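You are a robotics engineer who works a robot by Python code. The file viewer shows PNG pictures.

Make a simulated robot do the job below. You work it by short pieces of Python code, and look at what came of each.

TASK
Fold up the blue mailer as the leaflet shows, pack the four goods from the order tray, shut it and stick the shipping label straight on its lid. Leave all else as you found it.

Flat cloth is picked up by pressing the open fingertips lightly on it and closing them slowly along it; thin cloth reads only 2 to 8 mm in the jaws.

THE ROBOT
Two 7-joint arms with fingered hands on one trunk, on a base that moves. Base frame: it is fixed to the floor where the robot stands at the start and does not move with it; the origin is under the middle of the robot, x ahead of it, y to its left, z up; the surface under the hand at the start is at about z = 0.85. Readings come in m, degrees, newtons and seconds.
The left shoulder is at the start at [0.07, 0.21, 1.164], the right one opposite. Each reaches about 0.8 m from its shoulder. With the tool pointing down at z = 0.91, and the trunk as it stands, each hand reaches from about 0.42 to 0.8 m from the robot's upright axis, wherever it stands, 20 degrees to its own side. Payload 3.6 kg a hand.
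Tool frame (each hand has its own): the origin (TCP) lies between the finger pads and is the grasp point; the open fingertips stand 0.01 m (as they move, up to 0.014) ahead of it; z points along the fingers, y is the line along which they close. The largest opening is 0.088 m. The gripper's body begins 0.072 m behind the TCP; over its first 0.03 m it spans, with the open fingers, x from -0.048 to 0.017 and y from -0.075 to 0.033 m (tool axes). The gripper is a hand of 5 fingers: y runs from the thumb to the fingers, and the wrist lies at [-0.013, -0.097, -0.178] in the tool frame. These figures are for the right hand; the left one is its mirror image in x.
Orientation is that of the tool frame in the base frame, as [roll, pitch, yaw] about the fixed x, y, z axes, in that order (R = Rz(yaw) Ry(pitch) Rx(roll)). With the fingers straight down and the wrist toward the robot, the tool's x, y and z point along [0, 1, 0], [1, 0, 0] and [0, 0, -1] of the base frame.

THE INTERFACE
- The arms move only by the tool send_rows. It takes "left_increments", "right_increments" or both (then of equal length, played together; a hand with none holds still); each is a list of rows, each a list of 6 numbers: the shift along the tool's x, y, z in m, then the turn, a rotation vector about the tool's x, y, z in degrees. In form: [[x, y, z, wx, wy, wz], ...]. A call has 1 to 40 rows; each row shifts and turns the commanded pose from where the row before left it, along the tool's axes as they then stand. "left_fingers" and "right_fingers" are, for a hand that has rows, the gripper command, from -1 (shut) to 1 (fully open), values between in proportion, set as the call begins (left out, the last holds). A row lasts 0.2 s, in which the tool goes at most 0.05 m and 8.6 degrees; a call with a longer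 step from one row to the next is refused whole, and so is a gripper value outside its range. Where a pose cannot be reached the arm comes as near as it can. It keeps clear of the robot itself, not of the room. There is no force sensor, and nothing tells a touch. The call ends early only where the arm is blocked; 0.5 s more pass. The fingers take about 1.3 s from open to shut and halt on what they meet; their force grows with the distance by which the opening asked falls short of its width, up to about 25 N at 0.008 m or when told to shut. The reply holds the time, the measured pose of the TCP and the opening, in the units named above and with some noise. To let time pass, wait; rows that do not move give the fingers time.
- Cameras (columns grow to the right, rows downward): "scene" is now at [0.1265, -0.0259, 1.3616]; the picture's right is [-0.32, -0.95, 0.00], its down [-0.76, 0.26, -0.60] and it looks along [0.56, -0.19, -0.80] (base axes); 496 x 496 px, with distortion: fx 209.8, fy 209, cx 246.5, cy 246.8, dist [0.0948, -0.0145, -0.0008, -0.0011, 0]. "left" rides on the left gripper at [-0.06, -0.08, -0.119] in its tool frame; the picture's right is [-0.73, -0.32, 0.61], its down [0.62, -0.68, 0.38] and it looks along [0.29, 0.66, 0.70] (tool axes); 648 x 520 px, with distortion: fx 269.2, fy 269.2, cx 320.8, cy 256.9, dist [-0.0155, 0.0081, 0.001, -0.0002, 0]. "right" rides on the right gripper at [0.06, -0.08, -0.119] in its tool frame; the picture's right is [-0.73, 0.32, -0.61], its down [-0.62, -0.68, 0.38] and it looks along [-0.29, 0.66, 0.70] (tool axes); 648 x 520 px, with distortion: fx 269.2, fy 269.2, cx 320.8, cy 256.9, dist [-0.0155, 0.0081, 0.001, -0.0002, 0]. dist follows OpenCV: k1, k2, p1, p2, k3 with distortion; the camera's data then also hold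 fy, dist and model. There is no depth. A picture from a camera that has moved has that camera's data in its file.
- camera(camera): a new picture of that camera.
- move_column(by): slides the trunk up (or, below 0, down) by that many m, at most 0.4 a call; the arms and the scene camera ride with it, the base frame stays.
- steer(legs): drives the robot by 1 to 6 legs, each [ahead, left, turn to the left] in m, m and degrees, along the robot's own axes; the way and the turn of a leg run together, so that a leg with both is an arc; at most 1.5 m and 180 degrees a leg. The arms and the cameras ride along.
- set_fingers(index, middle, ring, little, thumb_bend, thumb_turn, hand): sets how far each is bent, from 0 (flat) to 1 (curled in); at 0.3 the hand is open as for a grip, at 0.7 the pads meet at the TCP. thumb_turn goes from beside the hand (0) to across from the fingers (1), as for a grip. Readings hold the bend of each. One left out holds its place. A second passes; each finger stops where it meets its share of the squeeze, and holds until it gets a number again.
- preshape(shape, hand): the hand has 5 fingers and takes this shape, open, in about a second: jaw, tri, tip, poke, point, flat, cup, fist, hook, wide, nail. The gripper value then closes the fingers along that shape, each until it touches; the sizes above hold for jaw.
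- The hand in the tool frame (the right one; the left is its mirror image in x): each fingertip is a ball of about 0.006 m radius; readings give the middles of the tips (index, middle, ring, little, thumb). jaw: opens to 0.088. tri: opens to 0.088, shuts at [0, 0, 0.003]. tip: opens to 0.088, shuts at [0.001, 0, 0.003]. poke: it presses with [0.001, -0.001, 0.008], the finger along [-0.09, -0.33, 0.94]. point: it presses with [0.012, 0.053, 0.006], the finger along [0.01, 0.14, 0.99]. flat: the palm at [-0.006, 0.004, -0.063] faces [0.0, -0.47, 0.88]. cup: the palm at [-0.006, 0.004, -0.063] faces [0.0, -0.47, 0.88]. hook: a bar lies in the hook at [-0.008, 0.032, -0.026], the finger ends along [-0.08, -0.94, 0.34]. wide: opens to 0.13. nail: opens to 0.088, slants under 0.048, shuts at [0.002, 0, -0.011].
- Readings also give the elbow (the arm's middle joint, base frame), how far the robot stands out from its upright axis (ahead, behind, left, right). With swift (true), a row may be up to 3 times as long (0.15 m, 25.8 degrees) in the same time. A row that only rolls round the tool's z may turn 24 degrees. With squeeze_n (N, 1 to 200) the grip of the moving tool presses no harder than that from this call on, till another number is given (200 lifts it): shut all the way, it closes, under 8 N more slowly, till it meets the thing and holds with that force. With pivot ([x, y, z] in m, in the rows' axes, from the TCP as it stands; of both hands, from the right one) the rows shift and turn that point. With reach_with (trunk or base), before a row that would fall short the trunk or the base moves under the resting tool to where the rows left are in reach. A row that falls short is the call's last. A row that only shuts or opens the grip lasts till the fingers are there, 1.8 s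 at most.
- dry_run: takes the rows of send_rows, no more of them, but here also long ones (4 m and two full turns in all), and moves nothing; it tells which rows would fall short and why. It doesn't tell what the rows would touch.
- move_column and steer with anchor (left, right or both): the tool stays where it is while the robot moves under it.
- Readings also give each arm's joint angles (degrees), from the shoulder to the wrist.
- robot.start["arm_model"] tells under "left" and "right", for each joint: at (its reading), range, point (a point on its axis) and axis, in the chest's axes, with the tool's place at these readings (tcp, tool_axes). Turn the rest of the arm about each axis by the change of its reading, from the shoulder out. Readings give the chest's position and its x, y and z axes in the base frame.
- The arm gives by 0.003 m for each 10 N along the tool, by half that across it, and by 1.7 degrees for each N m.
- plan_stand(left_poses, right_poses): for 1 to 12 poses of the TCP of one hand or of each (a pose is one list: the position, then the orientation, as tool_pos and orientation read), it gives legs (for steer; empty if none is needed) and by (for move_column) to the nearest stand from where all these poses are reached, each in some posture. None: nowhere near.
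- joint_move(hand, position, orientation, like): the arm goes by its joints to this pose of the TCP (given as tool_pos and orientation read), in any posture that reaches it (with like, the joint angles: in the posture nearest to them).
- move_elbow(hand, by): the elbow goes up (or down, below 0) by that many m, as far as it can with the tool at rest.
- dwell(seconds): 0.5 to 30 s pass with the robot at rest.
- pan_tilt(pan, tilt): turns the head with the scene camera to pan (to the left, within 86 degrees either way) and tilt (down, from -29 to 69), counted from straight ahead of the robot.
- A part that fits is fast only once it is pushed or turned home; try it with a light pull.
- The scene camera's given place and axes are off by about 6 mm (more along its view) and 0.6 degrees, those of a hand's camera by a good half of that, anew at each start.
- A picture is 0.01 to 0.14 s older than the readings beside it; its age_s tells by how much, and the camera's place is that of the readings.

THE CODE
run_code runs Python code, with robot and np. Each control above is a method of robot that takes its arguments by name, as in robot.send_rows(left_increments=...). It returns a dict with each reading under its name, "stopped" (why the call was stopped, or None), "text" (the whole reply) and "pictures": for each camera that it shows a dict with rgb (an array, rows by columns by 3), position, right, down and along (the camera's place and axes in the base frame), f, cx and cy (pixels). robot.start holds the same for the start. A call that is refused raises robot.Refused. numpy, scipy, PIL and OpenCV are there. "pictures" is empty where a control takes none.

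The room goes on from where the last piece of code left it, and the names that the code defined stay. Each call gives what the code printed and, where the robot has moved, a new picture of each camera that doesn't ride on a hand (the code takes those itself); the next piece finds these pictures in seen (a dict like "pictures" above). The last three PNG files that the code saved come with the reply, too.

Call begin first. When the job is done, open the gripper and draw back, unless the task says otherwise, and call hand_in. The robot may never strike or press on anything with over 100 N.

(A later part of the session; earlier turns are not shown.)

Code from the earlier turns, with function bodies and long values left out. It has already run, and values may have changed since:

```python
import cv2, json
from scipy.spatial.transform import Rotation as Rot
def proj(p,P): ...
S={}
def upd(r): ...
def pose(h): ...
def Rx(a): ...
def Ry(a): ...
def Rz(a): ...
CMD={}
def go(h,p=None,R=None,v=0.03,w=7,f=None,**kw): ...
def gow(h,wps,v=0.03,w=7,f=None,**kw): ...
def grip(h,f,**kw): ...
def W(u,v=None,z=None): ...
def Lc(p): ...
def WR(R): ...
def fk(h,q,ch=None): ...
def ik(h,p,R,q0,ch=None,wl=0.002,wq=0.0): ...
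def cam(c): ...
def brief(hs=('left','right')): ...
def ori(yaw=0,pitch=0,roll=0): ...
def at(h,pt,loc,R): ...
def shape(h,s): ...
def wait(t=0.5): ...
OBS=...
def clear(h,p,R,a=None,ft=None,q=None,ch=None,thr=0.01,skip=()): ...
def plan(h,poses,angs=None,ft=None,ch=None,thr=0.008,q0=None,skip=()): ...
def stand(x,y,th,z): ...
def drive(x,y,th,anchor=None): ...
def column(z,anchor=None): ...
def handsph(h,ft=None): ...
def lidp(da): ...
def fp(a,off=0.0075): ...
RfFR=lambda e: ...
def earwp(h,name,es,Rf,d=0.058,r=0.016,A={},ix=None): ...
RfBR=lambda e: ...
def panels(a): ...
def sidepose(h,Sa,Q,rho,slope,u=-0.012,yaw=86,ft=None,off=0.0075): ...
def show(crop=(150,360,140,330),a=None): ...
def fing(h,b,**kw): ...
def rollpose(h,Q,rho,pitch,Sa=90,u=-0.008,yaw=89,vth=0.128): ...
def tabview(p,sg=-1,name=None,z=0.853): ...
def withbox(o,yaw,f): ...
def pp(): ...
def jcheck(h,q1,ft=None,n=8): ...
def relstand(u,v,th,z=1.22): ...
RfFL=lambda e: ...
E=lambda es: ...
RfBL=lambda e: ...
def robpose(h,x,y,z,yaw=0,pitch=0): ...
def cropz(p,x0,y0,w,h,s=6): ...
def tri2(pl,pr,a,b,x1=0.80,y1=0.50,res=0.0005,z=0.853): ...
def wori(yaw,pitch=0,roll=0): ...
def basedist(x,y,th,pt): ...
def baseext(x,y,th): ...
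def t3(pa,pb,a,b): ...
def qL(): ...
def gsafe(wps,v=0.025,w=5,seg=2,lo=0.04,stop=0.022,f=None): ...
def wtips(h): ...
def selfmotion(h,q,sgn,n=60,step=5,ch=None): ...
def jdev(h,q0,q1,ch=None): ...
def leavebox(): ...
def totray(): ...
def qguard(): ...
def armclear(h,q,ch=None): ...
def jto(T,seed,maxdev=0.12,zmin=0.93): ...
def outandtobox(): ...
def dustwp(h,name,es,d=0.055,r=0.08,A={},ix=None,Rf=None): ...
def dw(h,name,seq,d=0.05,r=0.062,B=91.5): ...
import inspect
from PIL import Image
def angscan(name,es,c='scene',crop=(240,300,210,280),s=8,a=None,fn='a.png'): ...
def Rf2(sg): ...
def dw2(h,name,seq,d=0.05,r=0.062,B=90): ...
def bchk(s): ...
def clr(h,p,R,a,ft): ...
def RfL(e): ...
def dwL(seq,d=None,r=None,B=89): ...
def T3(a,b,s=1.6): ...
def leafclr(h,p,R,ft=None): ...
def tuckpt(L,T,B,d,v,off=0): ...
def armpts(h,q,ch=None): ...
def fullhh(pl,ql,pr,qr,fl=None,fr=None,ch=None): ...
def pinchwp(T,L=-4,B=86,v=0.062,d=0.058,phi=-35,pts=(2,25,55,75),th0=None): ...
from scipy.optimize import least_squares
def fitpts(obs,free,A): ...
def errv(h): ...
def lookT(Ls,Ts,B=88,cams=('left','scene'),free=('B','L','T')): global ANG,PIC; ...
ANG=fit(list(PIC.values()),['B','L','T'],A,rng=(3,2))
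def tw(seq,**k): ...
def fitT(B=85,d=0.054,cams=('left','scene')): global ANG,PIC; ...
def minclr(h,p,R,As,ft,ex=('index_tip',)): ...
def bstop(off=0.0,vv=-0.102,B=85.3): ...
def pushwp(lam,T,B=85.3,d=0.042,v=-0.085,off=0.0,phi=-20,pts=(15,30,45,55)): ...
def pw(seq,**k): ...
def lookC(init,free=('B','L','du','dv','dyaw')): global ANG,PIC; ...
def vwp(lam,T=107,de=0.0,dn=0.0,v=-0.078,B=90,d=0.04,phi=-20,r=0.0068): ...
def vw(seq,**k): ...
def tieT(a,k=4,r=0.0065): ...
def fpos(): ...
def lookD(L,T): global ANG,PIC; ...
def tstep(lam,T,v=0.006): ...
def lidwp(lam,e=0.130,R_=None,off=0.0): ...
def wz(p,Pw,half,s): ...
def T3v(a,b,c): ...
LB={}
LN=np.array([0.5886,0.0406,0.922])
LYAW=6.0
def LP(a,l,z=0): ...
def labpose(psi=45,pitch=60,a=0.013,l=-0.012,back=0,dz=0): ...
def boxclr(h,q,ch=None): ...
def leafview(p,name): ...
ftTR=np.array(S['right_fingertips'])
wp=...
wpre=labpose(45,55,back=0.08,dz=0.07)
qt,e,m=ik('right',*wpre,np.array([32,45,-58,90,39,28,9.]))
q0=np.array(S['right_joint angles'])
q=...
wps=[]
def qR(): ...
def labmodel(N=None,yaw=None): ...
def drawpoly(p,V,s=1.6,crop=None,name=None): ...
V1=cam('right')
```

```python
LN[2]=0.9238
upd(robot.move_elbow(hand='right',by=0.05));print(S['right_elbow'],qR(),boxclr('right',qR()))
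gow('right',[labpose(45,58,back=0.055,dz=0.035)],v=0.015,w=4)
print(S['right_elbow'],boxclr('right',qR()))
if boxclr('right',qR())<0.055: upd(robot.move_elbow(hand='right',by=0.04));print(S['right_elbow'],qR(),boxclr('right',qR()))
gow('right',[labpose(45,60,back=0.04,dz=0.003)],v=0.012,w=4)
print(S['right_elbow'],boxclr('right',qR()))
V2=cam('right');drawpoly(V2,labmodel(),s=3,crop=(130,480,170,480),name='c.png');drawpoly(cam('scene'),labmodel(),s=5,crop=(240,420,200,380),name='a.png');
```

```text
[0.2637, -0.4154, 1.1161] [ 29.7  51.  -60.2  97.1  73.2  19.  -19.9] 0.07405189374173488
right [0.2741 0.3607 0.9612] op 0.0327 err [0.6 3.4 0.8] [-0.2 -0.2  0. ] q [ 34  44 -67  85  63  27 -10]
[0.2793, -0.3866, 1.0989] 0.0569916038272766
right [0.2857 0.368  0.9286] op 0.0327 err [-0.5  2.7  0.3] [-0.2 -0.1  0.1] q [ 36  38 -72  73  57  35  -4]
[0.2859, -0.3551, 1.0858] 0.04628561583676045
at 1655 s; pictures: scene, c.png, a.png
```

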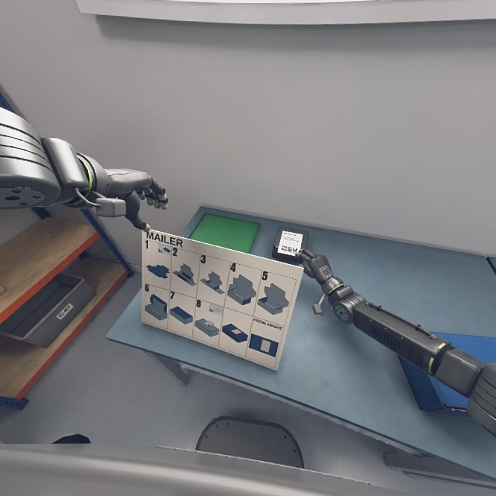

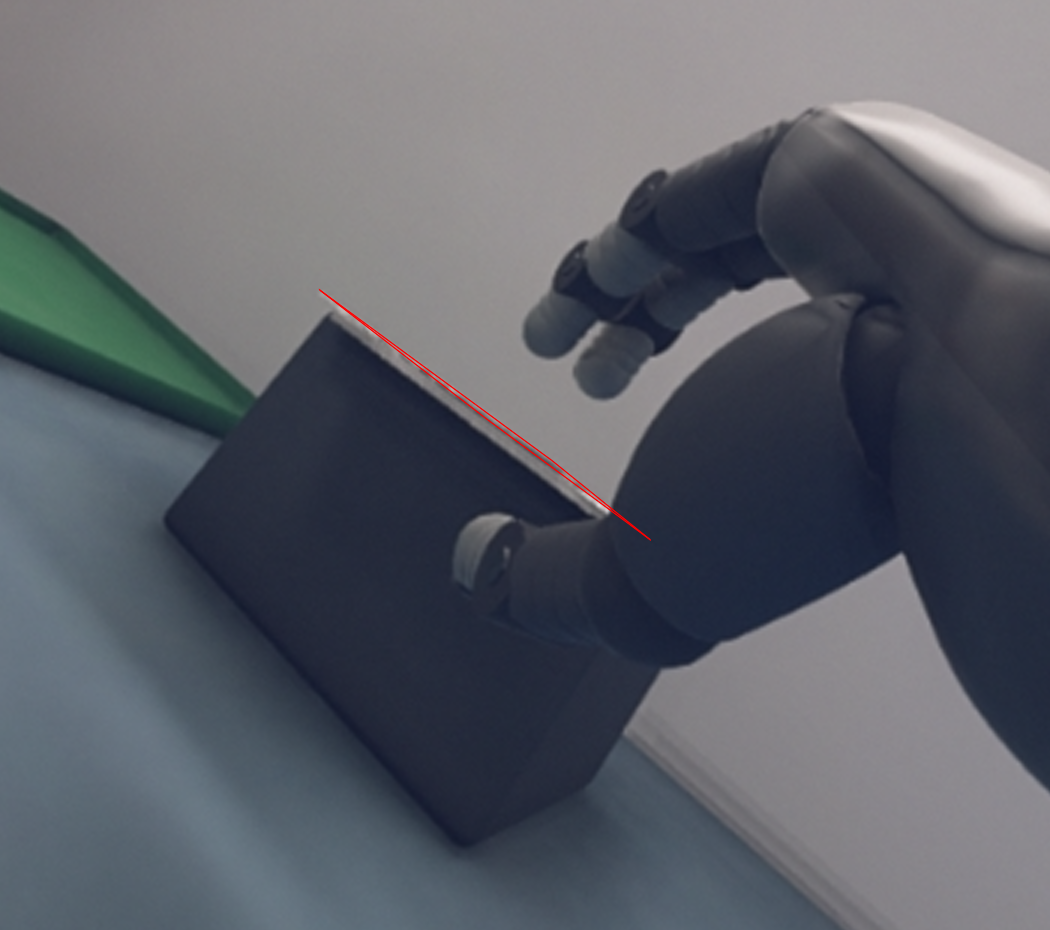

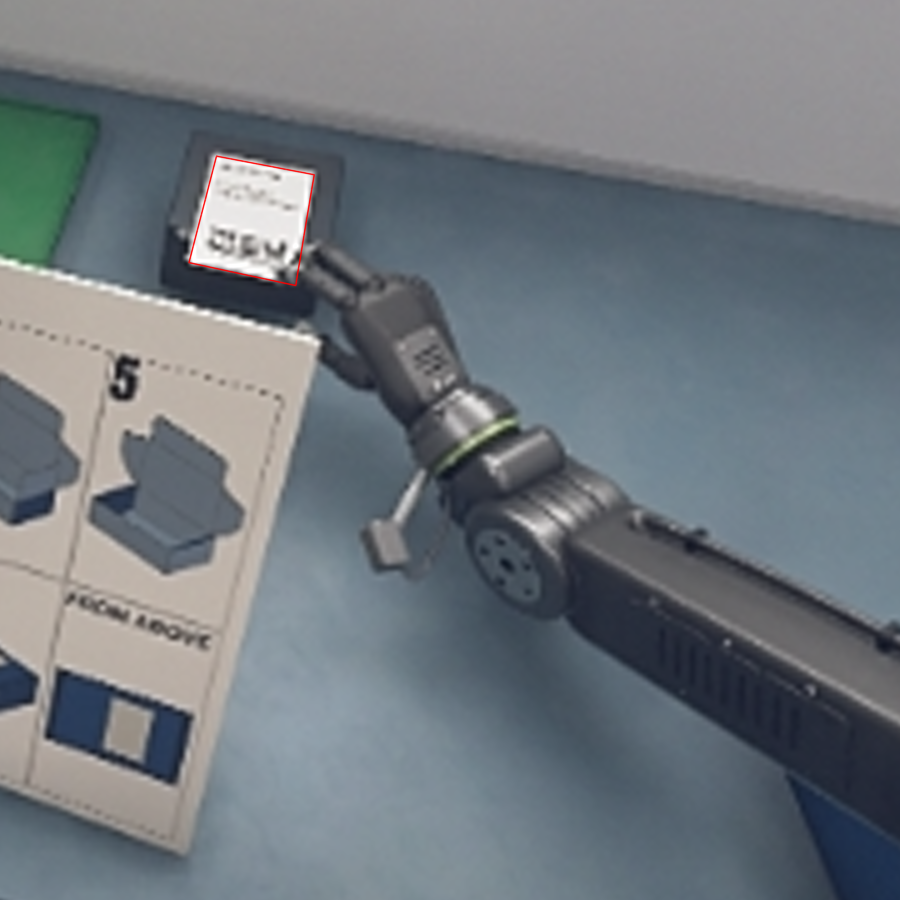

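```python
LN[2]=0.9234
w=labpose(45,60,a=0.0135)
gow('right',[labpose(45,60,a=0.0135,back=0.015,dz=0.001),w],v=0.008,w=4)
e=pose('right')[0]-w[0];print('err',e.round(4))
if np.linalg.norm(e)>0.0012: go('right',w[0]-e*0.8,w[1],v=0.005)
def inlab(P): return (np.array(P)-LN)@Rz(LYAW)
print(inlab(wtips('right')).round(4),boxclr('right',qR()))
V3=cam('right');drawpoly(V3,labmodel(),s=3,crop=(130,480,170,480),name='c.png');drawpoly(cam('scene'),labmodel(),s=8,crop=(255,355,210,310),name='a.png');
```

```text
right [0.32   0.388  0.9266] op 0.0327 err [-0.5  1.5  1.7] [-0.3 -0.  -0. ] q [ 40  31 -74  63  55  35   1]
err [-0.0009  0.0012  0.0017]
right [0.3204 0.3863 0.9251] op 0.0327 err [-0.5  1.   1.6] [-0.2  0.   0.2] q [ 40  31 -74  63  55  35   1]
[[ 0.0158  0.001   0.0194]
 [ 0.0265 -0.009   0.0193]
 [-0.0031 -0.0593  0.0198]
 [-0.0007 -0.07    0.022 ]
 [ 0.0057 -0.0197 -0.0203]] 0.06317360304099362
at 1658 s; pictures: scene, c.png, a.png
```

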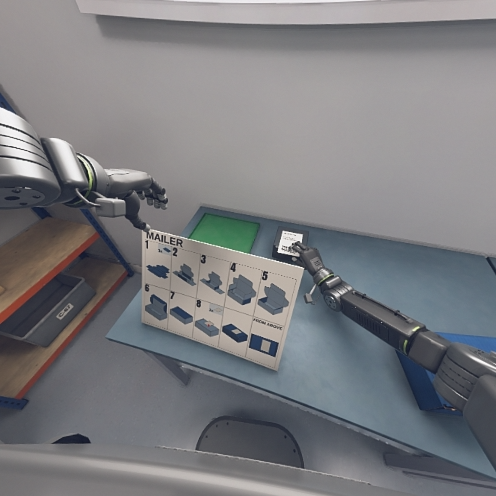

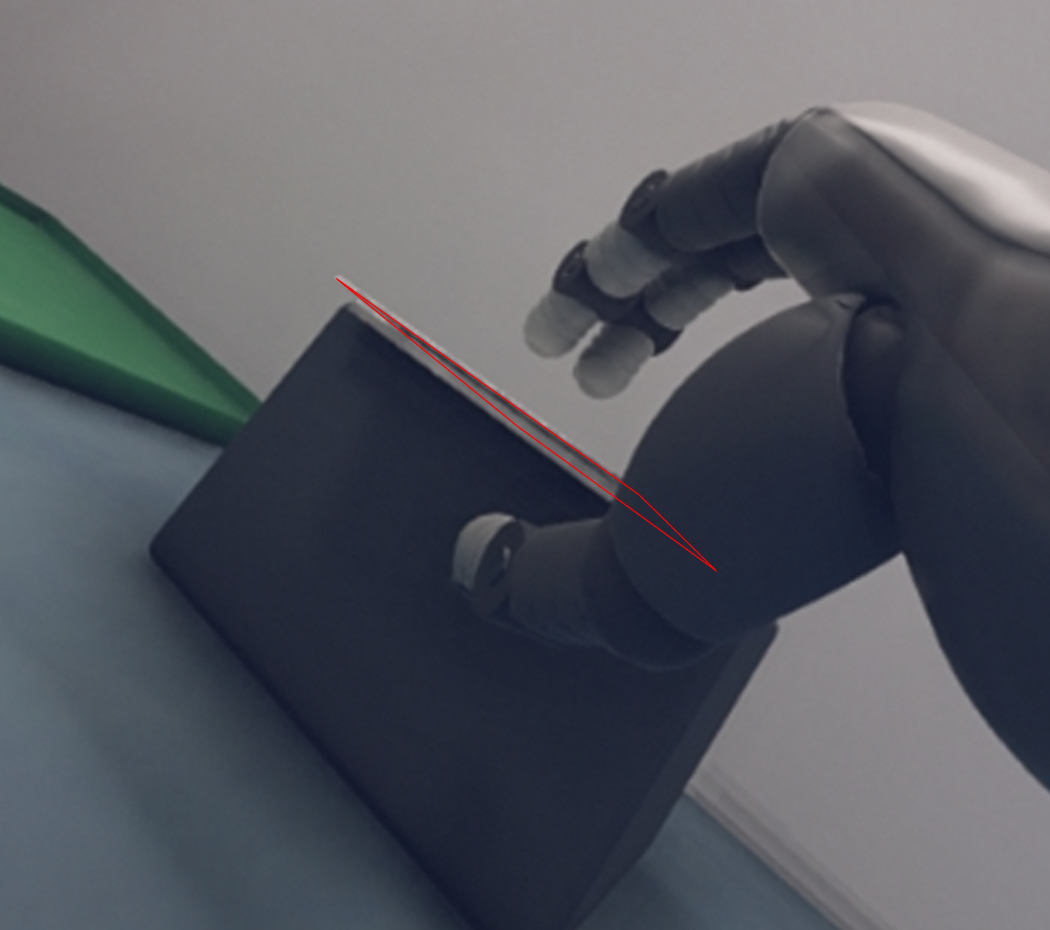

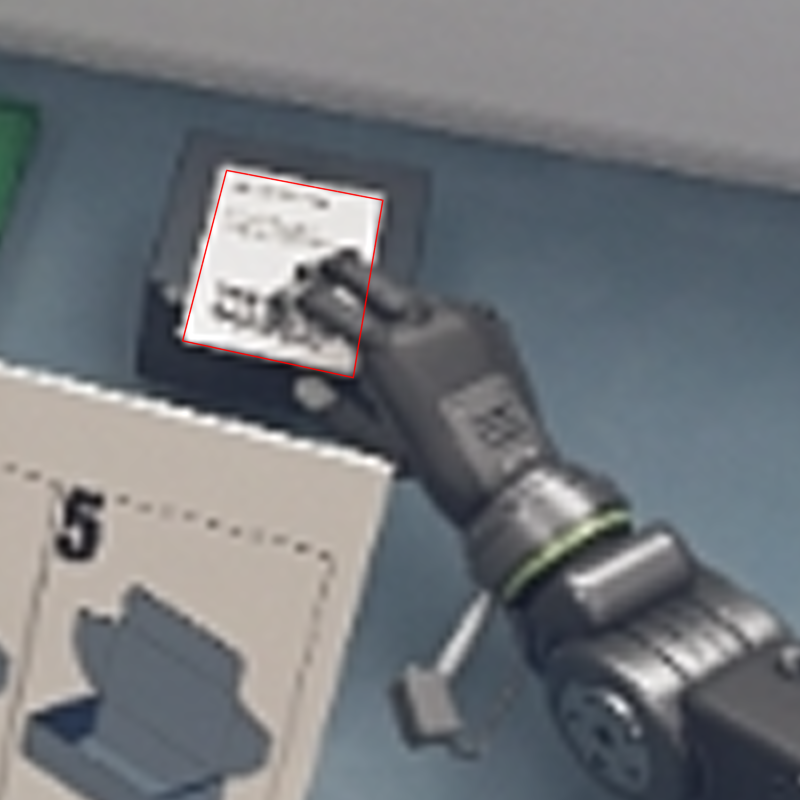

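```python
grip('right',-0.72,squeeze_n=10)
print(S['right_opening'],inlab(wtips('right')).round(4))
drawpoly(cam('right'),labmodel(),s=3,crop=(130,480,170,480),name='b.png')
grip('right',-1,squeeze_n=10);wait(0.5)
print(S['right_opening'],inlab(wtips('right')).round(4),np.round(S['right_fingertips'],4))
V4=cam('right');drawpoly(V4,labmodel(),s=3,crop=(130,480,170,480),name='c.png');drawpoly(cam('scene'),labmodel(),s=8,crop=(255,355,210,310),name='a.png');brief(['right'])
```

```text
0.0134 [[ 0.0129 -0.0026  0.0111]
 [ 0.0224 -0.0134  0.0101]
 [-0.003  -0.0592  0.0198]
 [-0.0002 -0.071   0.0216]
 [ 0.0093 -0.0177 -0.0097]]
0.0025 [[ 0.011  -0.0038  0.0076]
 [ 0.021  -0.0153  0.0085]
 [-0.0087 -0.0634  0.0228]
 [-0.0047 -0.0726  0.0256]
 [ 0.0096 -0.0146 -0.0032]] [[ 0.0071  0.008   0.004 ]
 [-0.0081  0.0083  0.0026]
 [-0.021  -0.0066 -0.0523]
 [-0.0303 -0.006  -0.0569]
 [ 0.0005 -0.0056  0.0018]]
right [0.3196 0.3865 0.926 ] op 0.0025 err [-1.3  1.1  2.5] [ 0.2 -0.3  0.2] q [ 40  31 -74  62  54  36   1]
at 1662 s; pictures: scene, b.png, c.png, a.png
```

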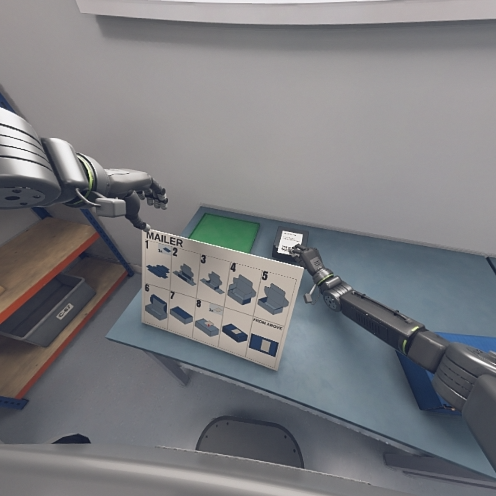

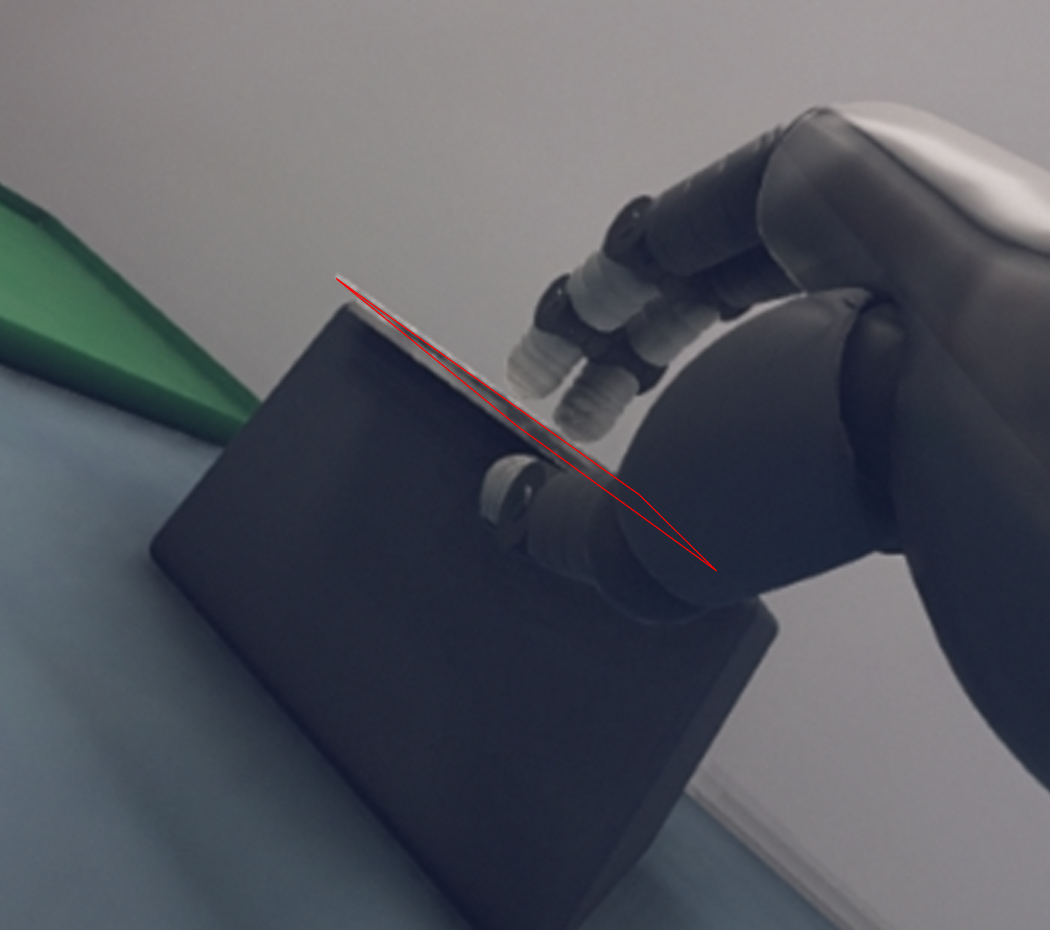

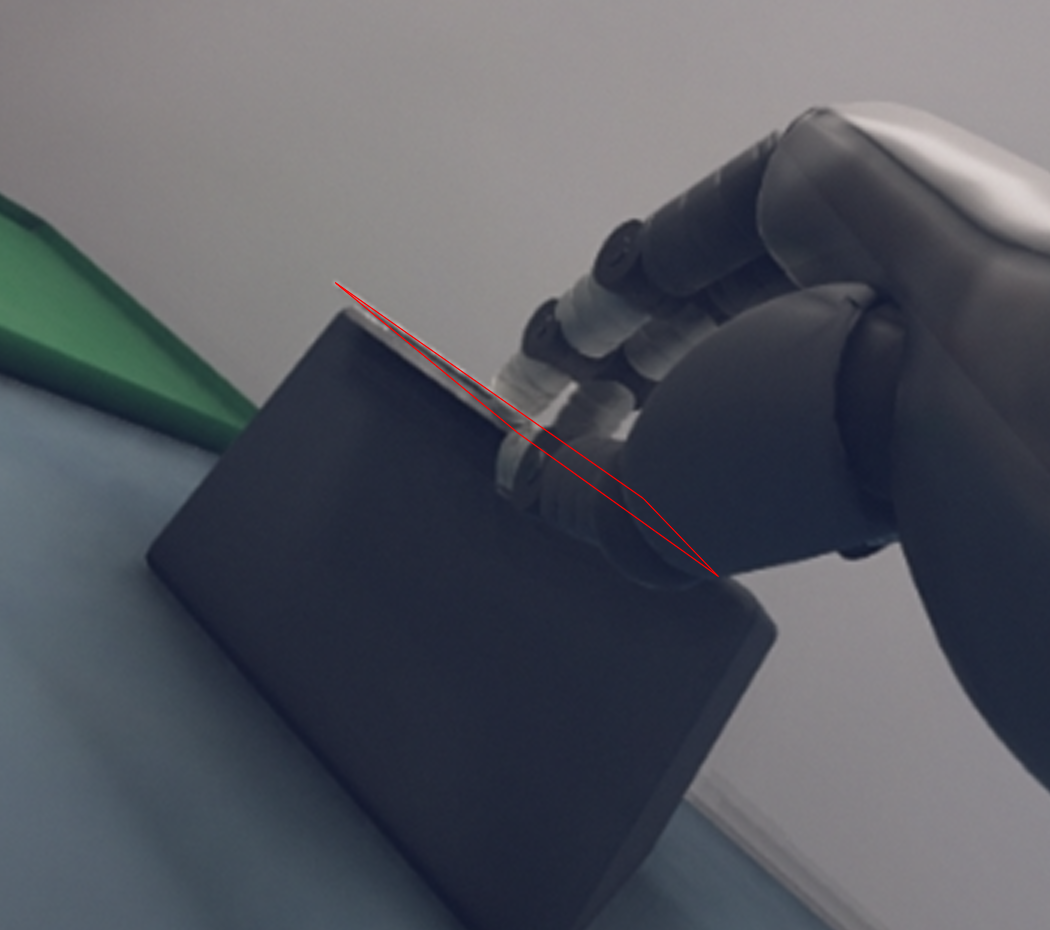

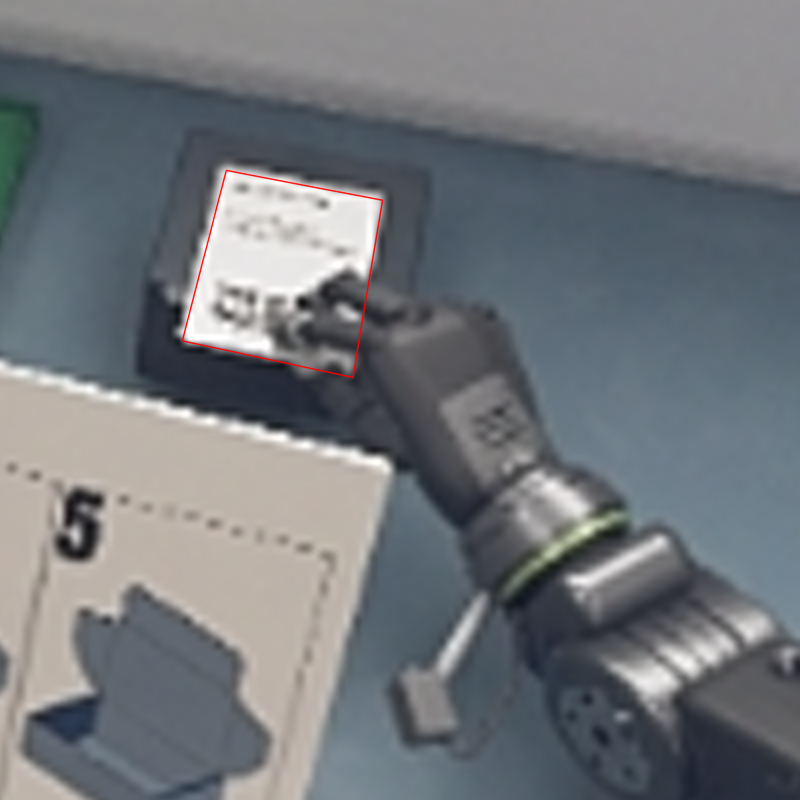

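```python
p,R=CMD['right'];RL=Rz(LYAW)
go('right',p+RL@np.array([-0.001,0,0.004]),R,v=0.002)
print(inlab(wtips('right'))[[0,1,4]].round(4))
drawpoly(cam('right'),labmodel(),s=3,crop=(130,480,170,480),name='b.png')
go('right',p+RL@np.array([-0.002,0,0.010]),R,v=0.002)
print(inlab(wtips('right'))[[0,1,4]].round(4))
V4=cam('right');drawpoly(V4,labmodel(),s=3,crop=(130,480,170,480),name='c.png');drawpoly(cam('scene'),labmodel(),s=8,crop=(255,355,210,310),name='a.png');
```

```text
right [0.3188 0.3875 0.929 ] op 0.0025 err [-1.2  1.9  1.5] [ 0.1 -0.2  0.2] q [ 40  31 -73  64  55  35   1]
[[ 0.0091 -0.0048  0.0089]
 [ 0.0193 -0.015   0.0105]
 [ 0.0086 -0.0138 -0.0002]]
right [0.3192 0.3863 0.9326] op 0.0022 err [ 0.3  0.5 -0.9] [-0.1 -0.2  0.1] q [ 40  32 -73  66  55  34   0]
[[ 0.0092 -0.0055  0.0121]
 [ 0.02   -0.0161  0.0141]
 [ 0.0092 -0.0149  0.0034]]
at 1664 s; pictures: scene, b.png, c.png, a.png
```

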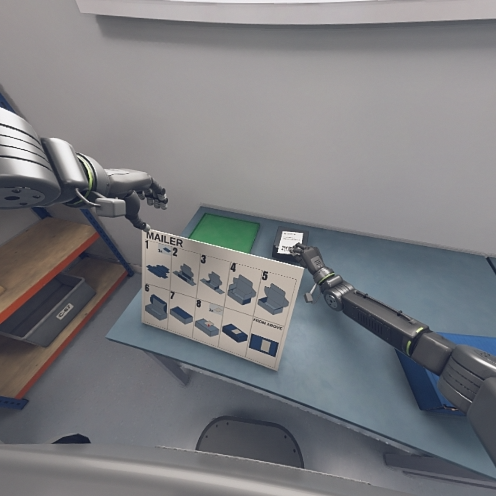

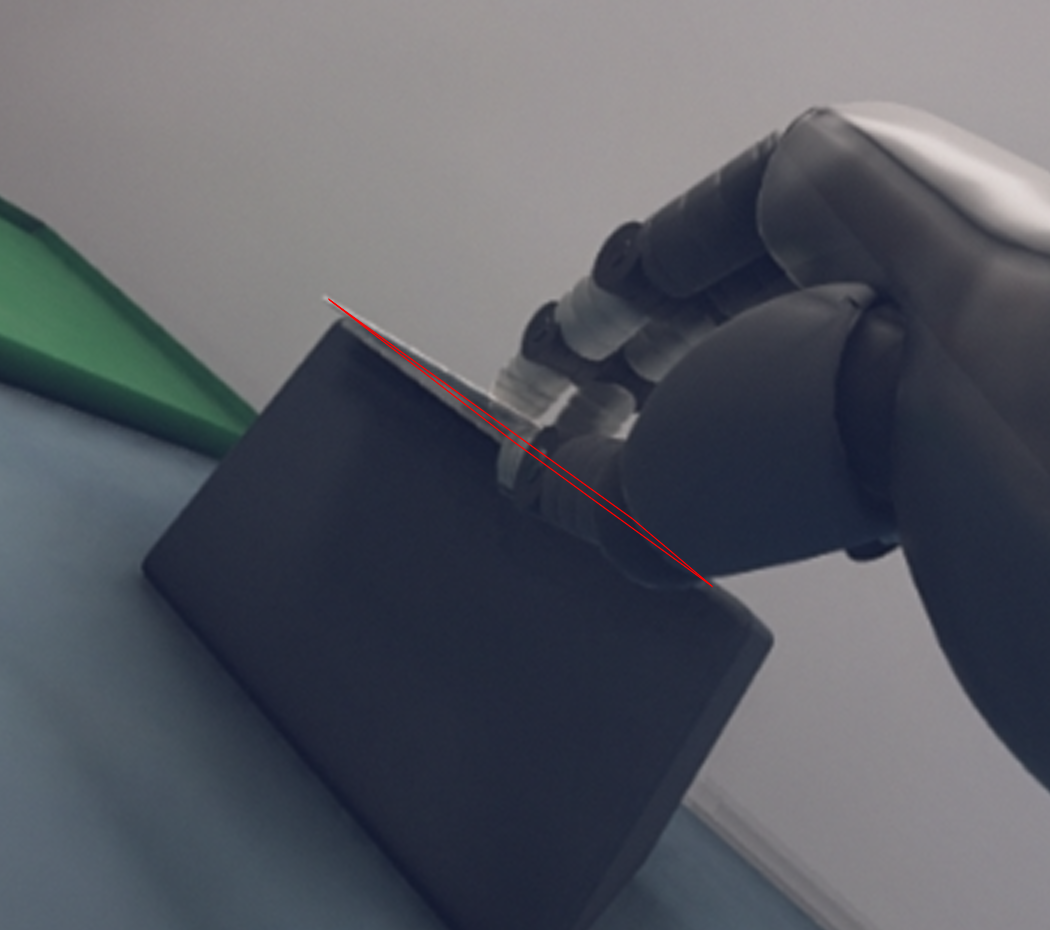

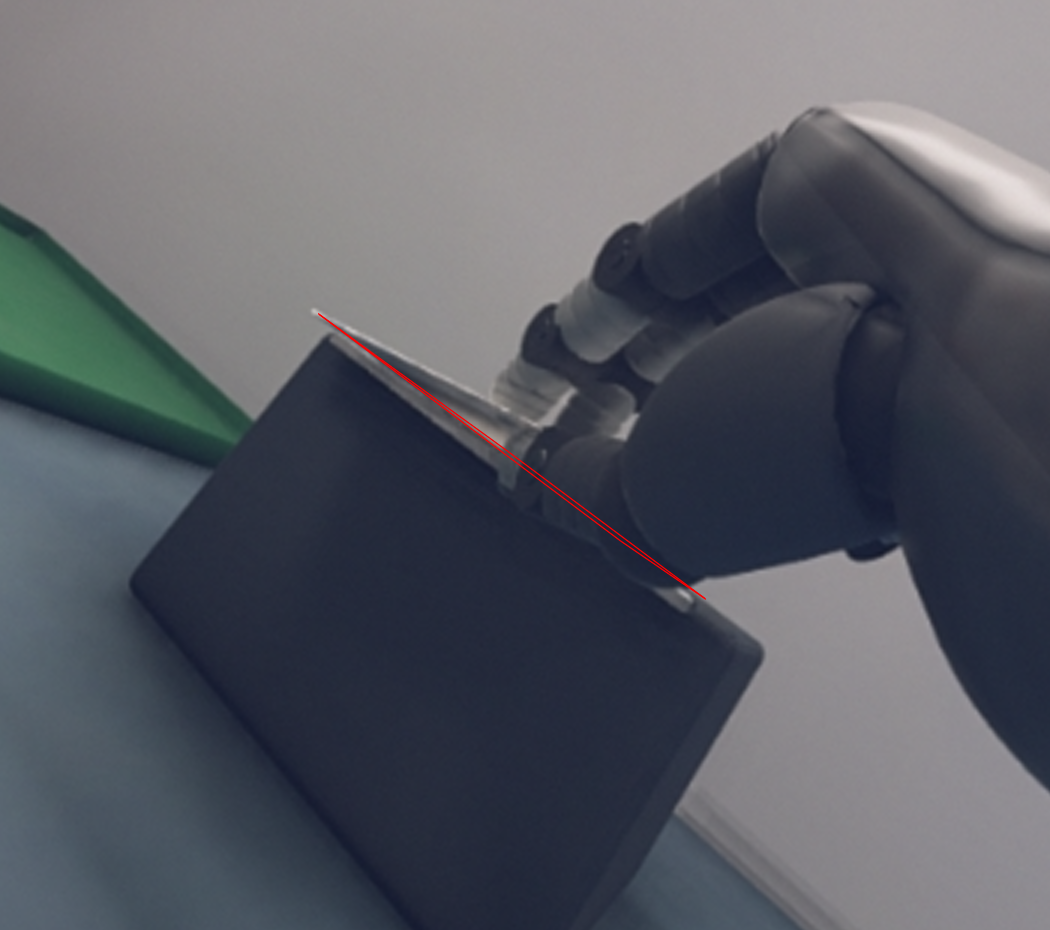

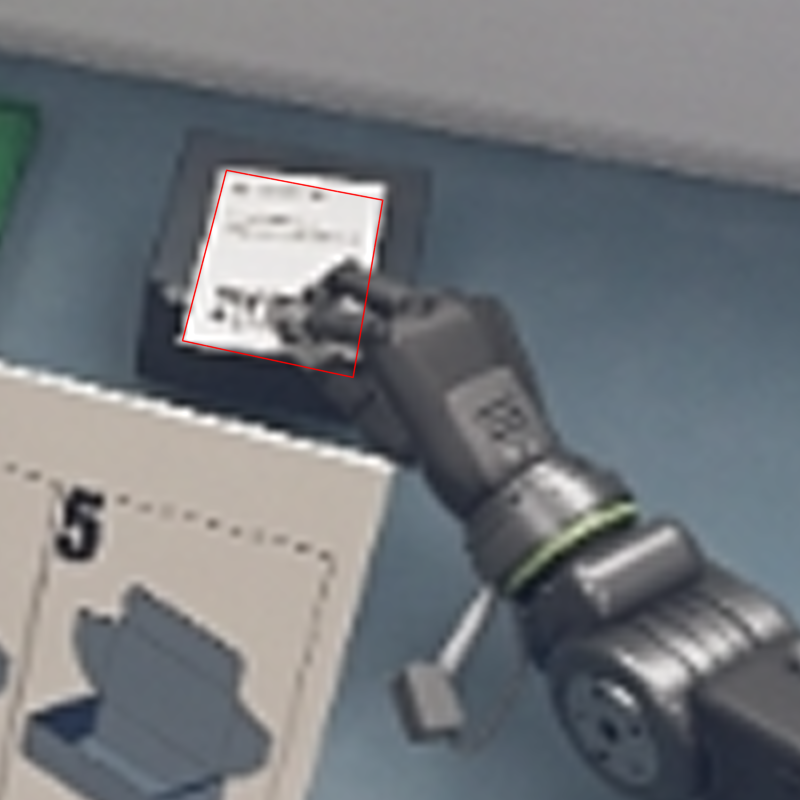

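```python
go('right',p+RL@np.array([-0.003,0,0.035]),R,v=0.004)
drawpoly(cam('right'),None,s=3,crop=(130,480,170,480),name='b.png')
go('right',p+RL@np.array([-0.006,-0.003,0.085]),R,v=0.006)
print(np.round(S['right_fingertips'],4))
V4=cam('right');drawpoly(V4,None,s=3,crop=(130,480,170,480),name='c.png');S4=cam('scene');drawpoly(S4,labmodel(),s=8,crop=(255,355,190,290),name='a.png');
```

```text
right [0.317 0.389 0.96 ] op 0.002 err [-1.   2.9  1.5] [-0.1 -0.1  0.2] q [ 40  36 -71  73  60  30  -5]
right [0.3144 0.3844 1.0087] op 0.002 err [-0.1  0.6  0.2] [-0.3 -0.  -0. ] q [ 38  40 -64  84  65  21 -11]
[[ 0.0067  0.0041  0.0022]
 [-0.0078  0.0055  0.0022]
 [-0.0206 -0.0038 -0.0549]
 [-0.0317 -0.0052 -0.0601]
 [-0.0012 -0.004   0.0008]]
at 1668 s; pictures: scene, b.png, c.png, a.png
```

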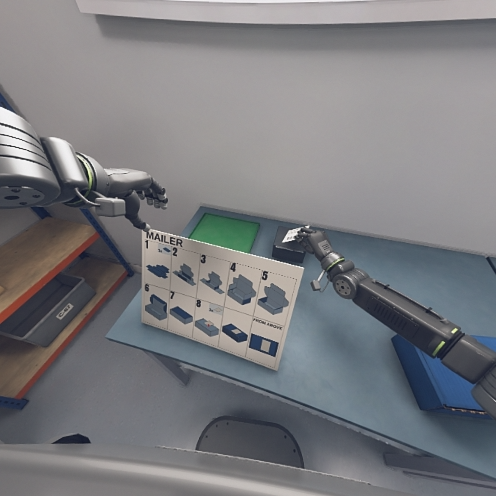

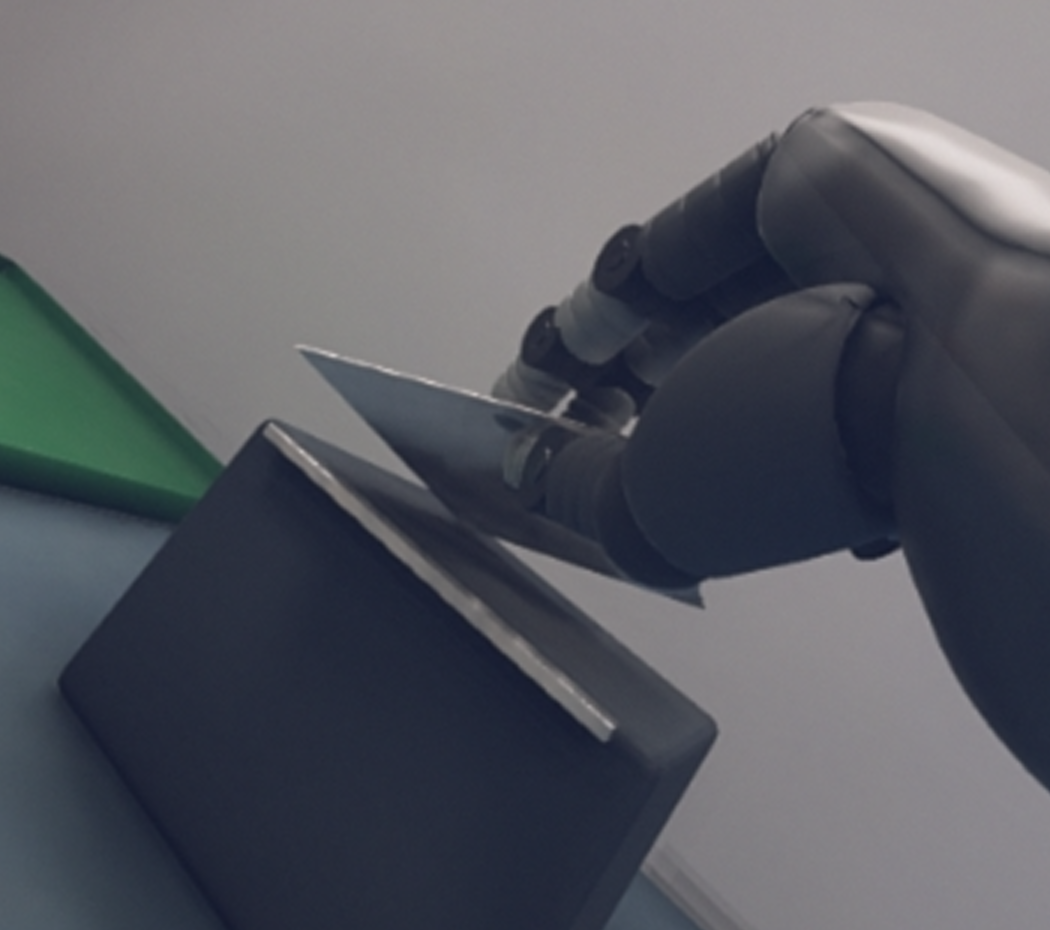

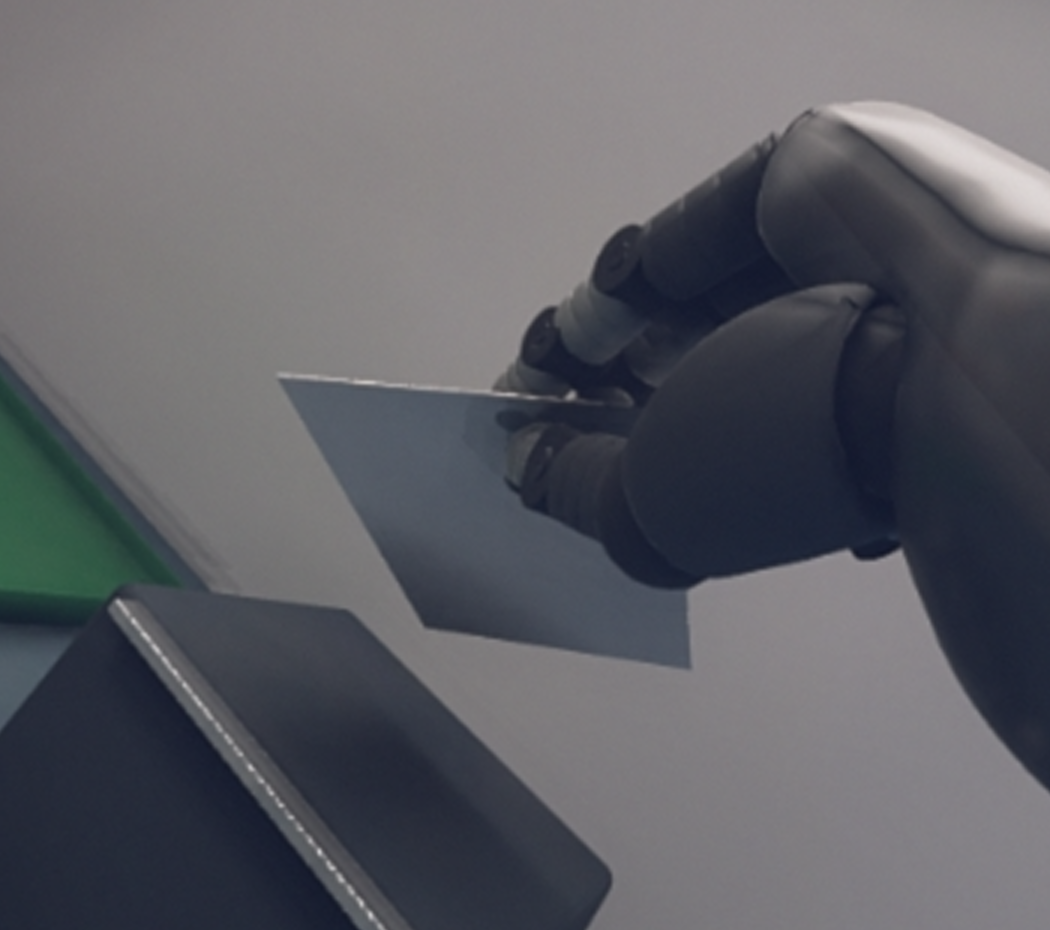

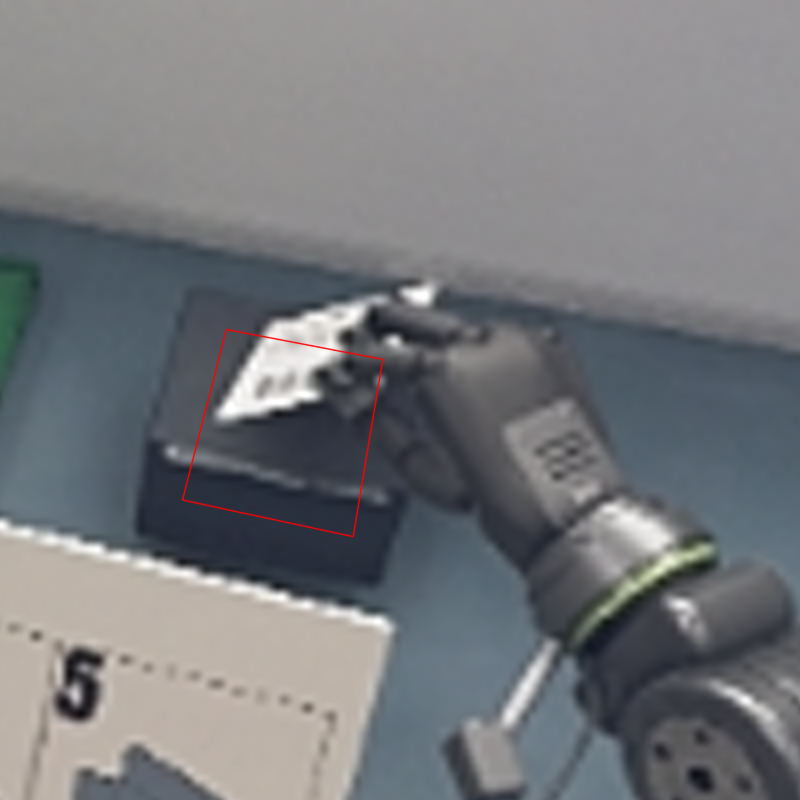

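```python
LW,LH=0.075,0.1145
LC={'NR':(0,-LW/2),'FR':(LH,-LW/2),'FL':(LH,LW/2),'NL':(0,LW/2)}
def labpts(x,p,R):
    Rl=R@Rot.from_rotvec(x[3:]).as_matrix();o=p+R@x[:3]
    return {k:o+Rl@np.array([a,l,0]) for k,(a,l) in LC.items()},o,Rl
def fitlab(pts,lines,x0,ph,wt=None,prior=True):
    p,R=ph
    ft=np.array(S['right_fingertips'])
    def f(x):
        C,o,Rl=labpts(x,p,R);out=[]
        for pic,uv,k,w in pts: out+=list(w*(proj(pic,C[k])-np.array(uv)))
        for pic,uv,k1,k2,w in lines:
            a,b=proj(pic,C[k1]),proj(pic,C[k2]);n=np.array([-(b-a)[1],(b-a)[0]]);n/=np.linalg.norm(n);out.append(w*(np.array(uv)-a)@n)
        if prior:
            mid=p+R@((ft[0]+ft[1])/4+ft[4]/2);out.append((mid-o)@Rl[:,2]*1000/1.5)
        return np.array(out)
    r=least_squares(f,x0,x_scale=[.001]*3+[.02]*3);print('res',r.fun.round(1));return r.x
def cu(u,v,s,x0,y0): return ((u+0.5)/s-0.5+x0,(v+0.5)/s-0.5+y0)
ph=pose('right')
Rl0=ph[1].T@wori(51,60)@Rx(0)  # dummy
Rlab0=ph[1].T@(Rz(51)@Ry(35)@Rz(-45));x0=np.r_[-Rlab0@np.array([0.0135,-0.012,0]),Rot.from_matrix(Rlab0).as_rotvec()]
pts=[(V4,cu(278,375,3,130,170),'NL',1),(V4,cu(425,627,3,130,170),'FL',1),(V4,cu(691,669,3,130,170),'FR',1),(S4,cu(213,421,8,255,190),'NL',.7),(S4,cu(437,282,8,255,190),'FR',.7),(S4,cu(268,333,8,255,190),'FL',.5)]
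lines=[(V4,cu(630,406,3,130,170),'NL','NR',1),(V4,cu(687,592,3,130,170),'FR','NR',1)]
XL=fitlab(pts,lines,x0,ph)
def labinfo(x,ph):
    C,o,Rl=labpts(x,*ph);print('tips in label frame',((wtips('right')[[0,1,4]]-o)@Rl).round(4));print('normal in tool',(ph[1].T@Rl[:,2]).round(3),'axis in tool',(ph[1].T@Rl[:,0]).round(3));return C
C=labinfo(XL,ph);print({k:v.round(3) for k,v in C.items()})
drawpoly(V4,np.array(list(C.values())),s=3,crop=(130,480,170,480),name='c.png');
```

```text
res [ 0.  -0.   0.2  0.2 -0.2 -0.1  0.3 -0.3 -0.4 -0.   0.1 -0.7  0.1  0.1
  0.5]
tips in label frame [[ 0.0068 -0.0086  0.0052]
 [ 0.0173 -0.0186  0.0053]
 [ 0.0116 -0.0139 -0.0037]]
normal in tool [0.087 0.991 0.099] axis in tool [-0.73  -0.004  0.683]
{'NR': array([0.591, 0.004, 1.023]), 'FR': array([0.698, 0.003, 0.984]), 'FL': array([0.685, 0.068, 0.948]), 'NL': array([0.578, 0.068, 0.987])}
at 1668 s; pictures: c.png
```

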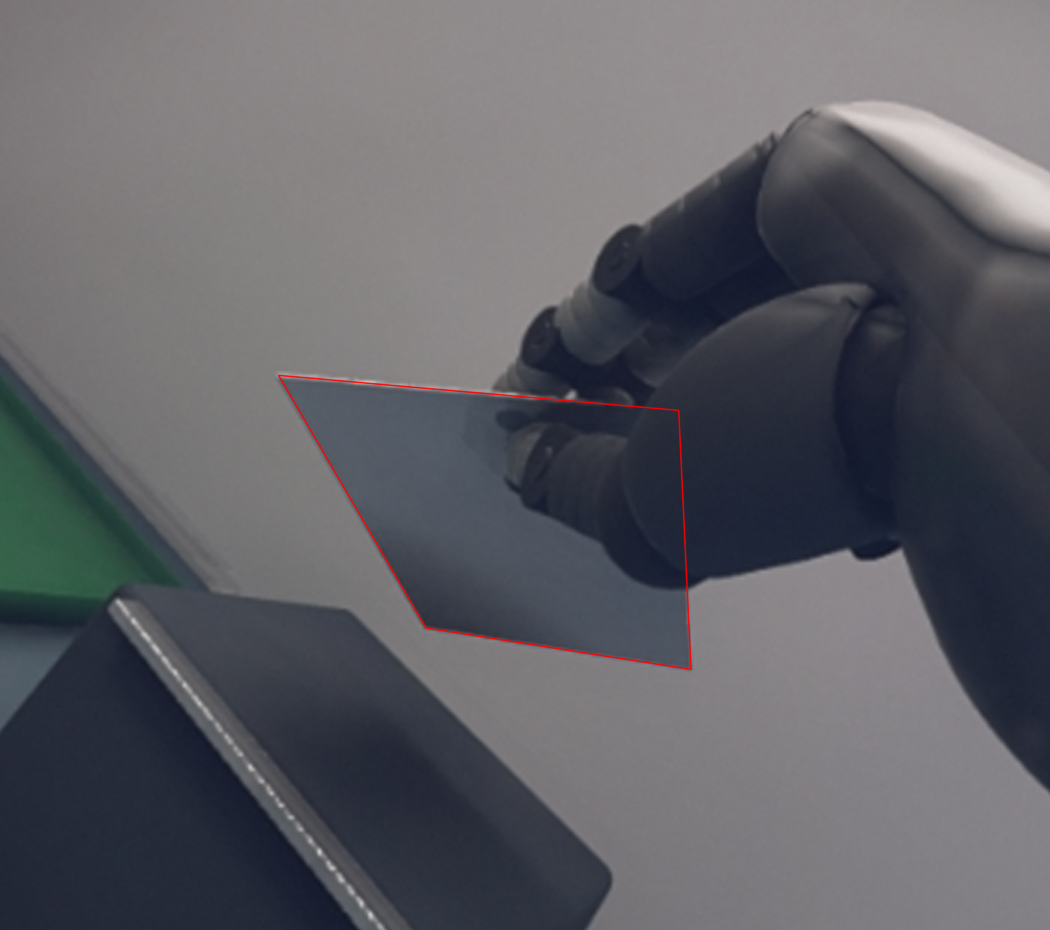

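```python
ANG.update(B=90.5,L=90.6,T=89,F=89.5,du=0,dv=0,dyaw=0)
ftH=np.array(S['right_fingertips'])
UF,VC=0.0575,-0.019     # far edge u, centre v of the label
def lidz(u): return 0.9285-(0.0765-u)*np.tan(np.radians(1.1))
def placepose(beta,dz=0.0,du=0,dv=0,dyaw=0,gam=0,x=None):
    x=XL if x is None else x
    Rl=WR(Rz(dyaw)@Ry(beta)@Rx(gam));far=W(UF+du,VC+dv,lidz(UF)+dz);o=far-Rl@np.array([LH,0,0])
    R=Rl@Rot.from_rotvec(x[3:]).as_matrix().T;return (o-R@x[:3],R)
for beta in (18,22,26,30,35):
    p,R=placepose(beta);N,X,r=handsph('right',ftH);Xw=X@R.T+p
    print(beta,np.round(Lc(p),3),'wrist',np.round(Lc(Xw[0]),3),'cam',np.round(Lc(Xw[3]),3),clear('right',p,R,None,ftH,thr=0.02))
ftP=np.array([[-0.012,0.0525,-0.0003],[0.0084,-0.0062,-0.0482],[0.0215,-0.0084,-0.0528],[0.0308,-0.0077,-0.0558],[-0.0156,0.0257,-0.0222]])
def pinpose(beta,s=0.009,off=0.0,R=None,v=None,r=0.007):
    Rl=Ry(beta);P=np.array([UF,VC if v is None else v,lidz(UF)])+Rl@np.array([-s,0,r])+[0,0,off]
    return at('left',ftP[0],P,ori(-55,5) if R is None else R)
res=[]
for u in (-0.50,-0.56,-0.62):
  for v in (-0.2,-0.1,0.0):
    for th in (-10,5,20):
      for z in (1.2,1.28):
        s=relstand(u,v,th,z);b=bchk(s)
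        if min(b[0])<0.06 or b[1]>0.25: continue
        ch=stand(*s)
        qr,er,mr=ik('right',*placepose(28),np.array([20,50,-50,100,50,25,0.]),ch)
        ql,el,ml=ik('left',*pinpose(28),np.array([60,50,-80,95,70,-35,0.]),ch)
        if er<0.002 and el<0.002: res.append((round(min(mr,ml)),u,v,th,z,qr.round().astype(int).tolist(),ql.round().astype(int).tolist(),np.round(fk('right',qr,ch)[2][3],2).tolist(),round(armclear('left',ql,ch),2)))
res.sort(reverse=True)
for r in res[:14]: print(r)
```

```text
18 [-0.042 -0.033  0.961] wrist [-0.183 -0.158  0.886] cam [-0.198 -0.071  0.911] wrist/table:-16 palm/SR:0 palm/F:2 palm/EFR:3 thumb/F:3 palm/PR:4 palm/IR:6 palm/L:8
22 [-0.039 -0.033  0.968] wrist [-0.186 -0.158  0.903] cam [-0.199 -0.071  0.929] wrist/table:1 palm/SR:5 palm/F:6 palm/PR:8 palm/EFR:8 palm/IR:9 thumb/F:12 palm/L:13
26 [-0.036 -0.033  0.974] wrist [-0.187 -0.158  0.92 ] cam [-0.198 -0.071  0.947] palm/SR:13 palm/F:14 palm/PR:15 palm/IR:16 palm/EFR:16 flange/SR:19 flange/F:19
30 [-0.033 -0.033  0.981] wrist [-0.187 -0.158  0.937] cam [-0.196 -0.071  0.965] 
35 [-0.028 -0.033  0.988] wrist [-0.185 -0.158  0.958] cam [-0.192 -0.071  0.987] 
(40, -0.56, 0.0, -10, 1.28, [23, 21, -60, 82, 45, 33, 12], [56, 43, -72, 88, 67, -41, -3], [0.14, -0.88, 1.01], 0.2)
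(39, -0.5, 0.0, -10, 1.28, [13, 25, -56, 94, 43, 31, 7], [52, 49, -74, 104, 56, -42, 12], [0.15, -0.89, 1.0], 0.17)
(39, -0.5, -0.1, 5, 1.28, [6, 22, -52, 97, 59, 36, -18], [57, 40, -75, 91, 76, -42, -16], [0.21, -0.92, 0.99], 0.23)
(38, -0.5, 0.0, 5, 1.28, [0, 36, -45, 103, 54, 38, -4], [59, 27, -80, 89, 63, -43, 0], [0.19, -0.91, 1.02], 0.2)
(38, -0.56, 0.0, 5, 1.28, [9, 33, -46, 93, 53, 36, 3], [62, 19, -77, 70, 75, -43, -15], [0.16, -0.89, 1.02], 0.22)
(38, -0.62, 0.0, -10, 1.28, [34, 15, -65, 66, 45, 37, 20], [59, 34, -70, 69, 79, -42, -19], [0.12, -0.86, 1.04], 0.23)
(37, -0.56, -0.1, 5, 1.28, [15, 20, -53, 87, 60, 35, -11], [60, 31, -74, 73, 85, -44, -29], [0.2, -0.92, 1.0], 0.24)
(36, -0.5, -0.1, -10, 1.28, [19, 13, -69, 86, 60, 35, -13], [43, 62, -64, 105, 72, -38, -8], [0.2, -0.92, 1.0], 0.22)
(36, -0.56, 0.0, -10, 1.2, [24, 24, -56, 98, 64, 21, -6], [70, 47, -80, 95, 74, -45, 3], [0.14, -0.9, 0.94], 0.19)
(35, -0.56, 0.0, 5, 1.2, [8, 36, -39, 109, 71, 24, -14], [74, 23, -83, 78, 80, -46, -8], [0.16, -0.91, 0.95], 0.21)
(35, -0.56, -0.1, -10, 1.2, [30, 12, -67, 91, 82, 29, -27], [64, 60, -73, 96, 86, -44, -14], [0.2, -0.93, 0.94], 0.22)
(35, -0.62, 0.0, -10, 1.2, [35, 20, -61, 83, 61, 25, 5], [71, 39, -78, 77, 84, -46, -12], [0.13, -0.89, 0.97], 0.22)
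(34, -0.56, -0.1, 5, 1.2, [15, 23, -49, 103, 83, 27, -35], [72, 35, -80, 80, 90, -47, -22], [0.2, -0.93, 0.92], 0.23)
(33, -0.5, 0.0, -10, 1.2, [13, 28, -52, 109, 66, 20, -14], [68, 53, -81, 111, 64, -46, 17], [0.15, -0.91, 0.93], 0.16)
at 1668 s; pictures: none, as the robot has not moved
```

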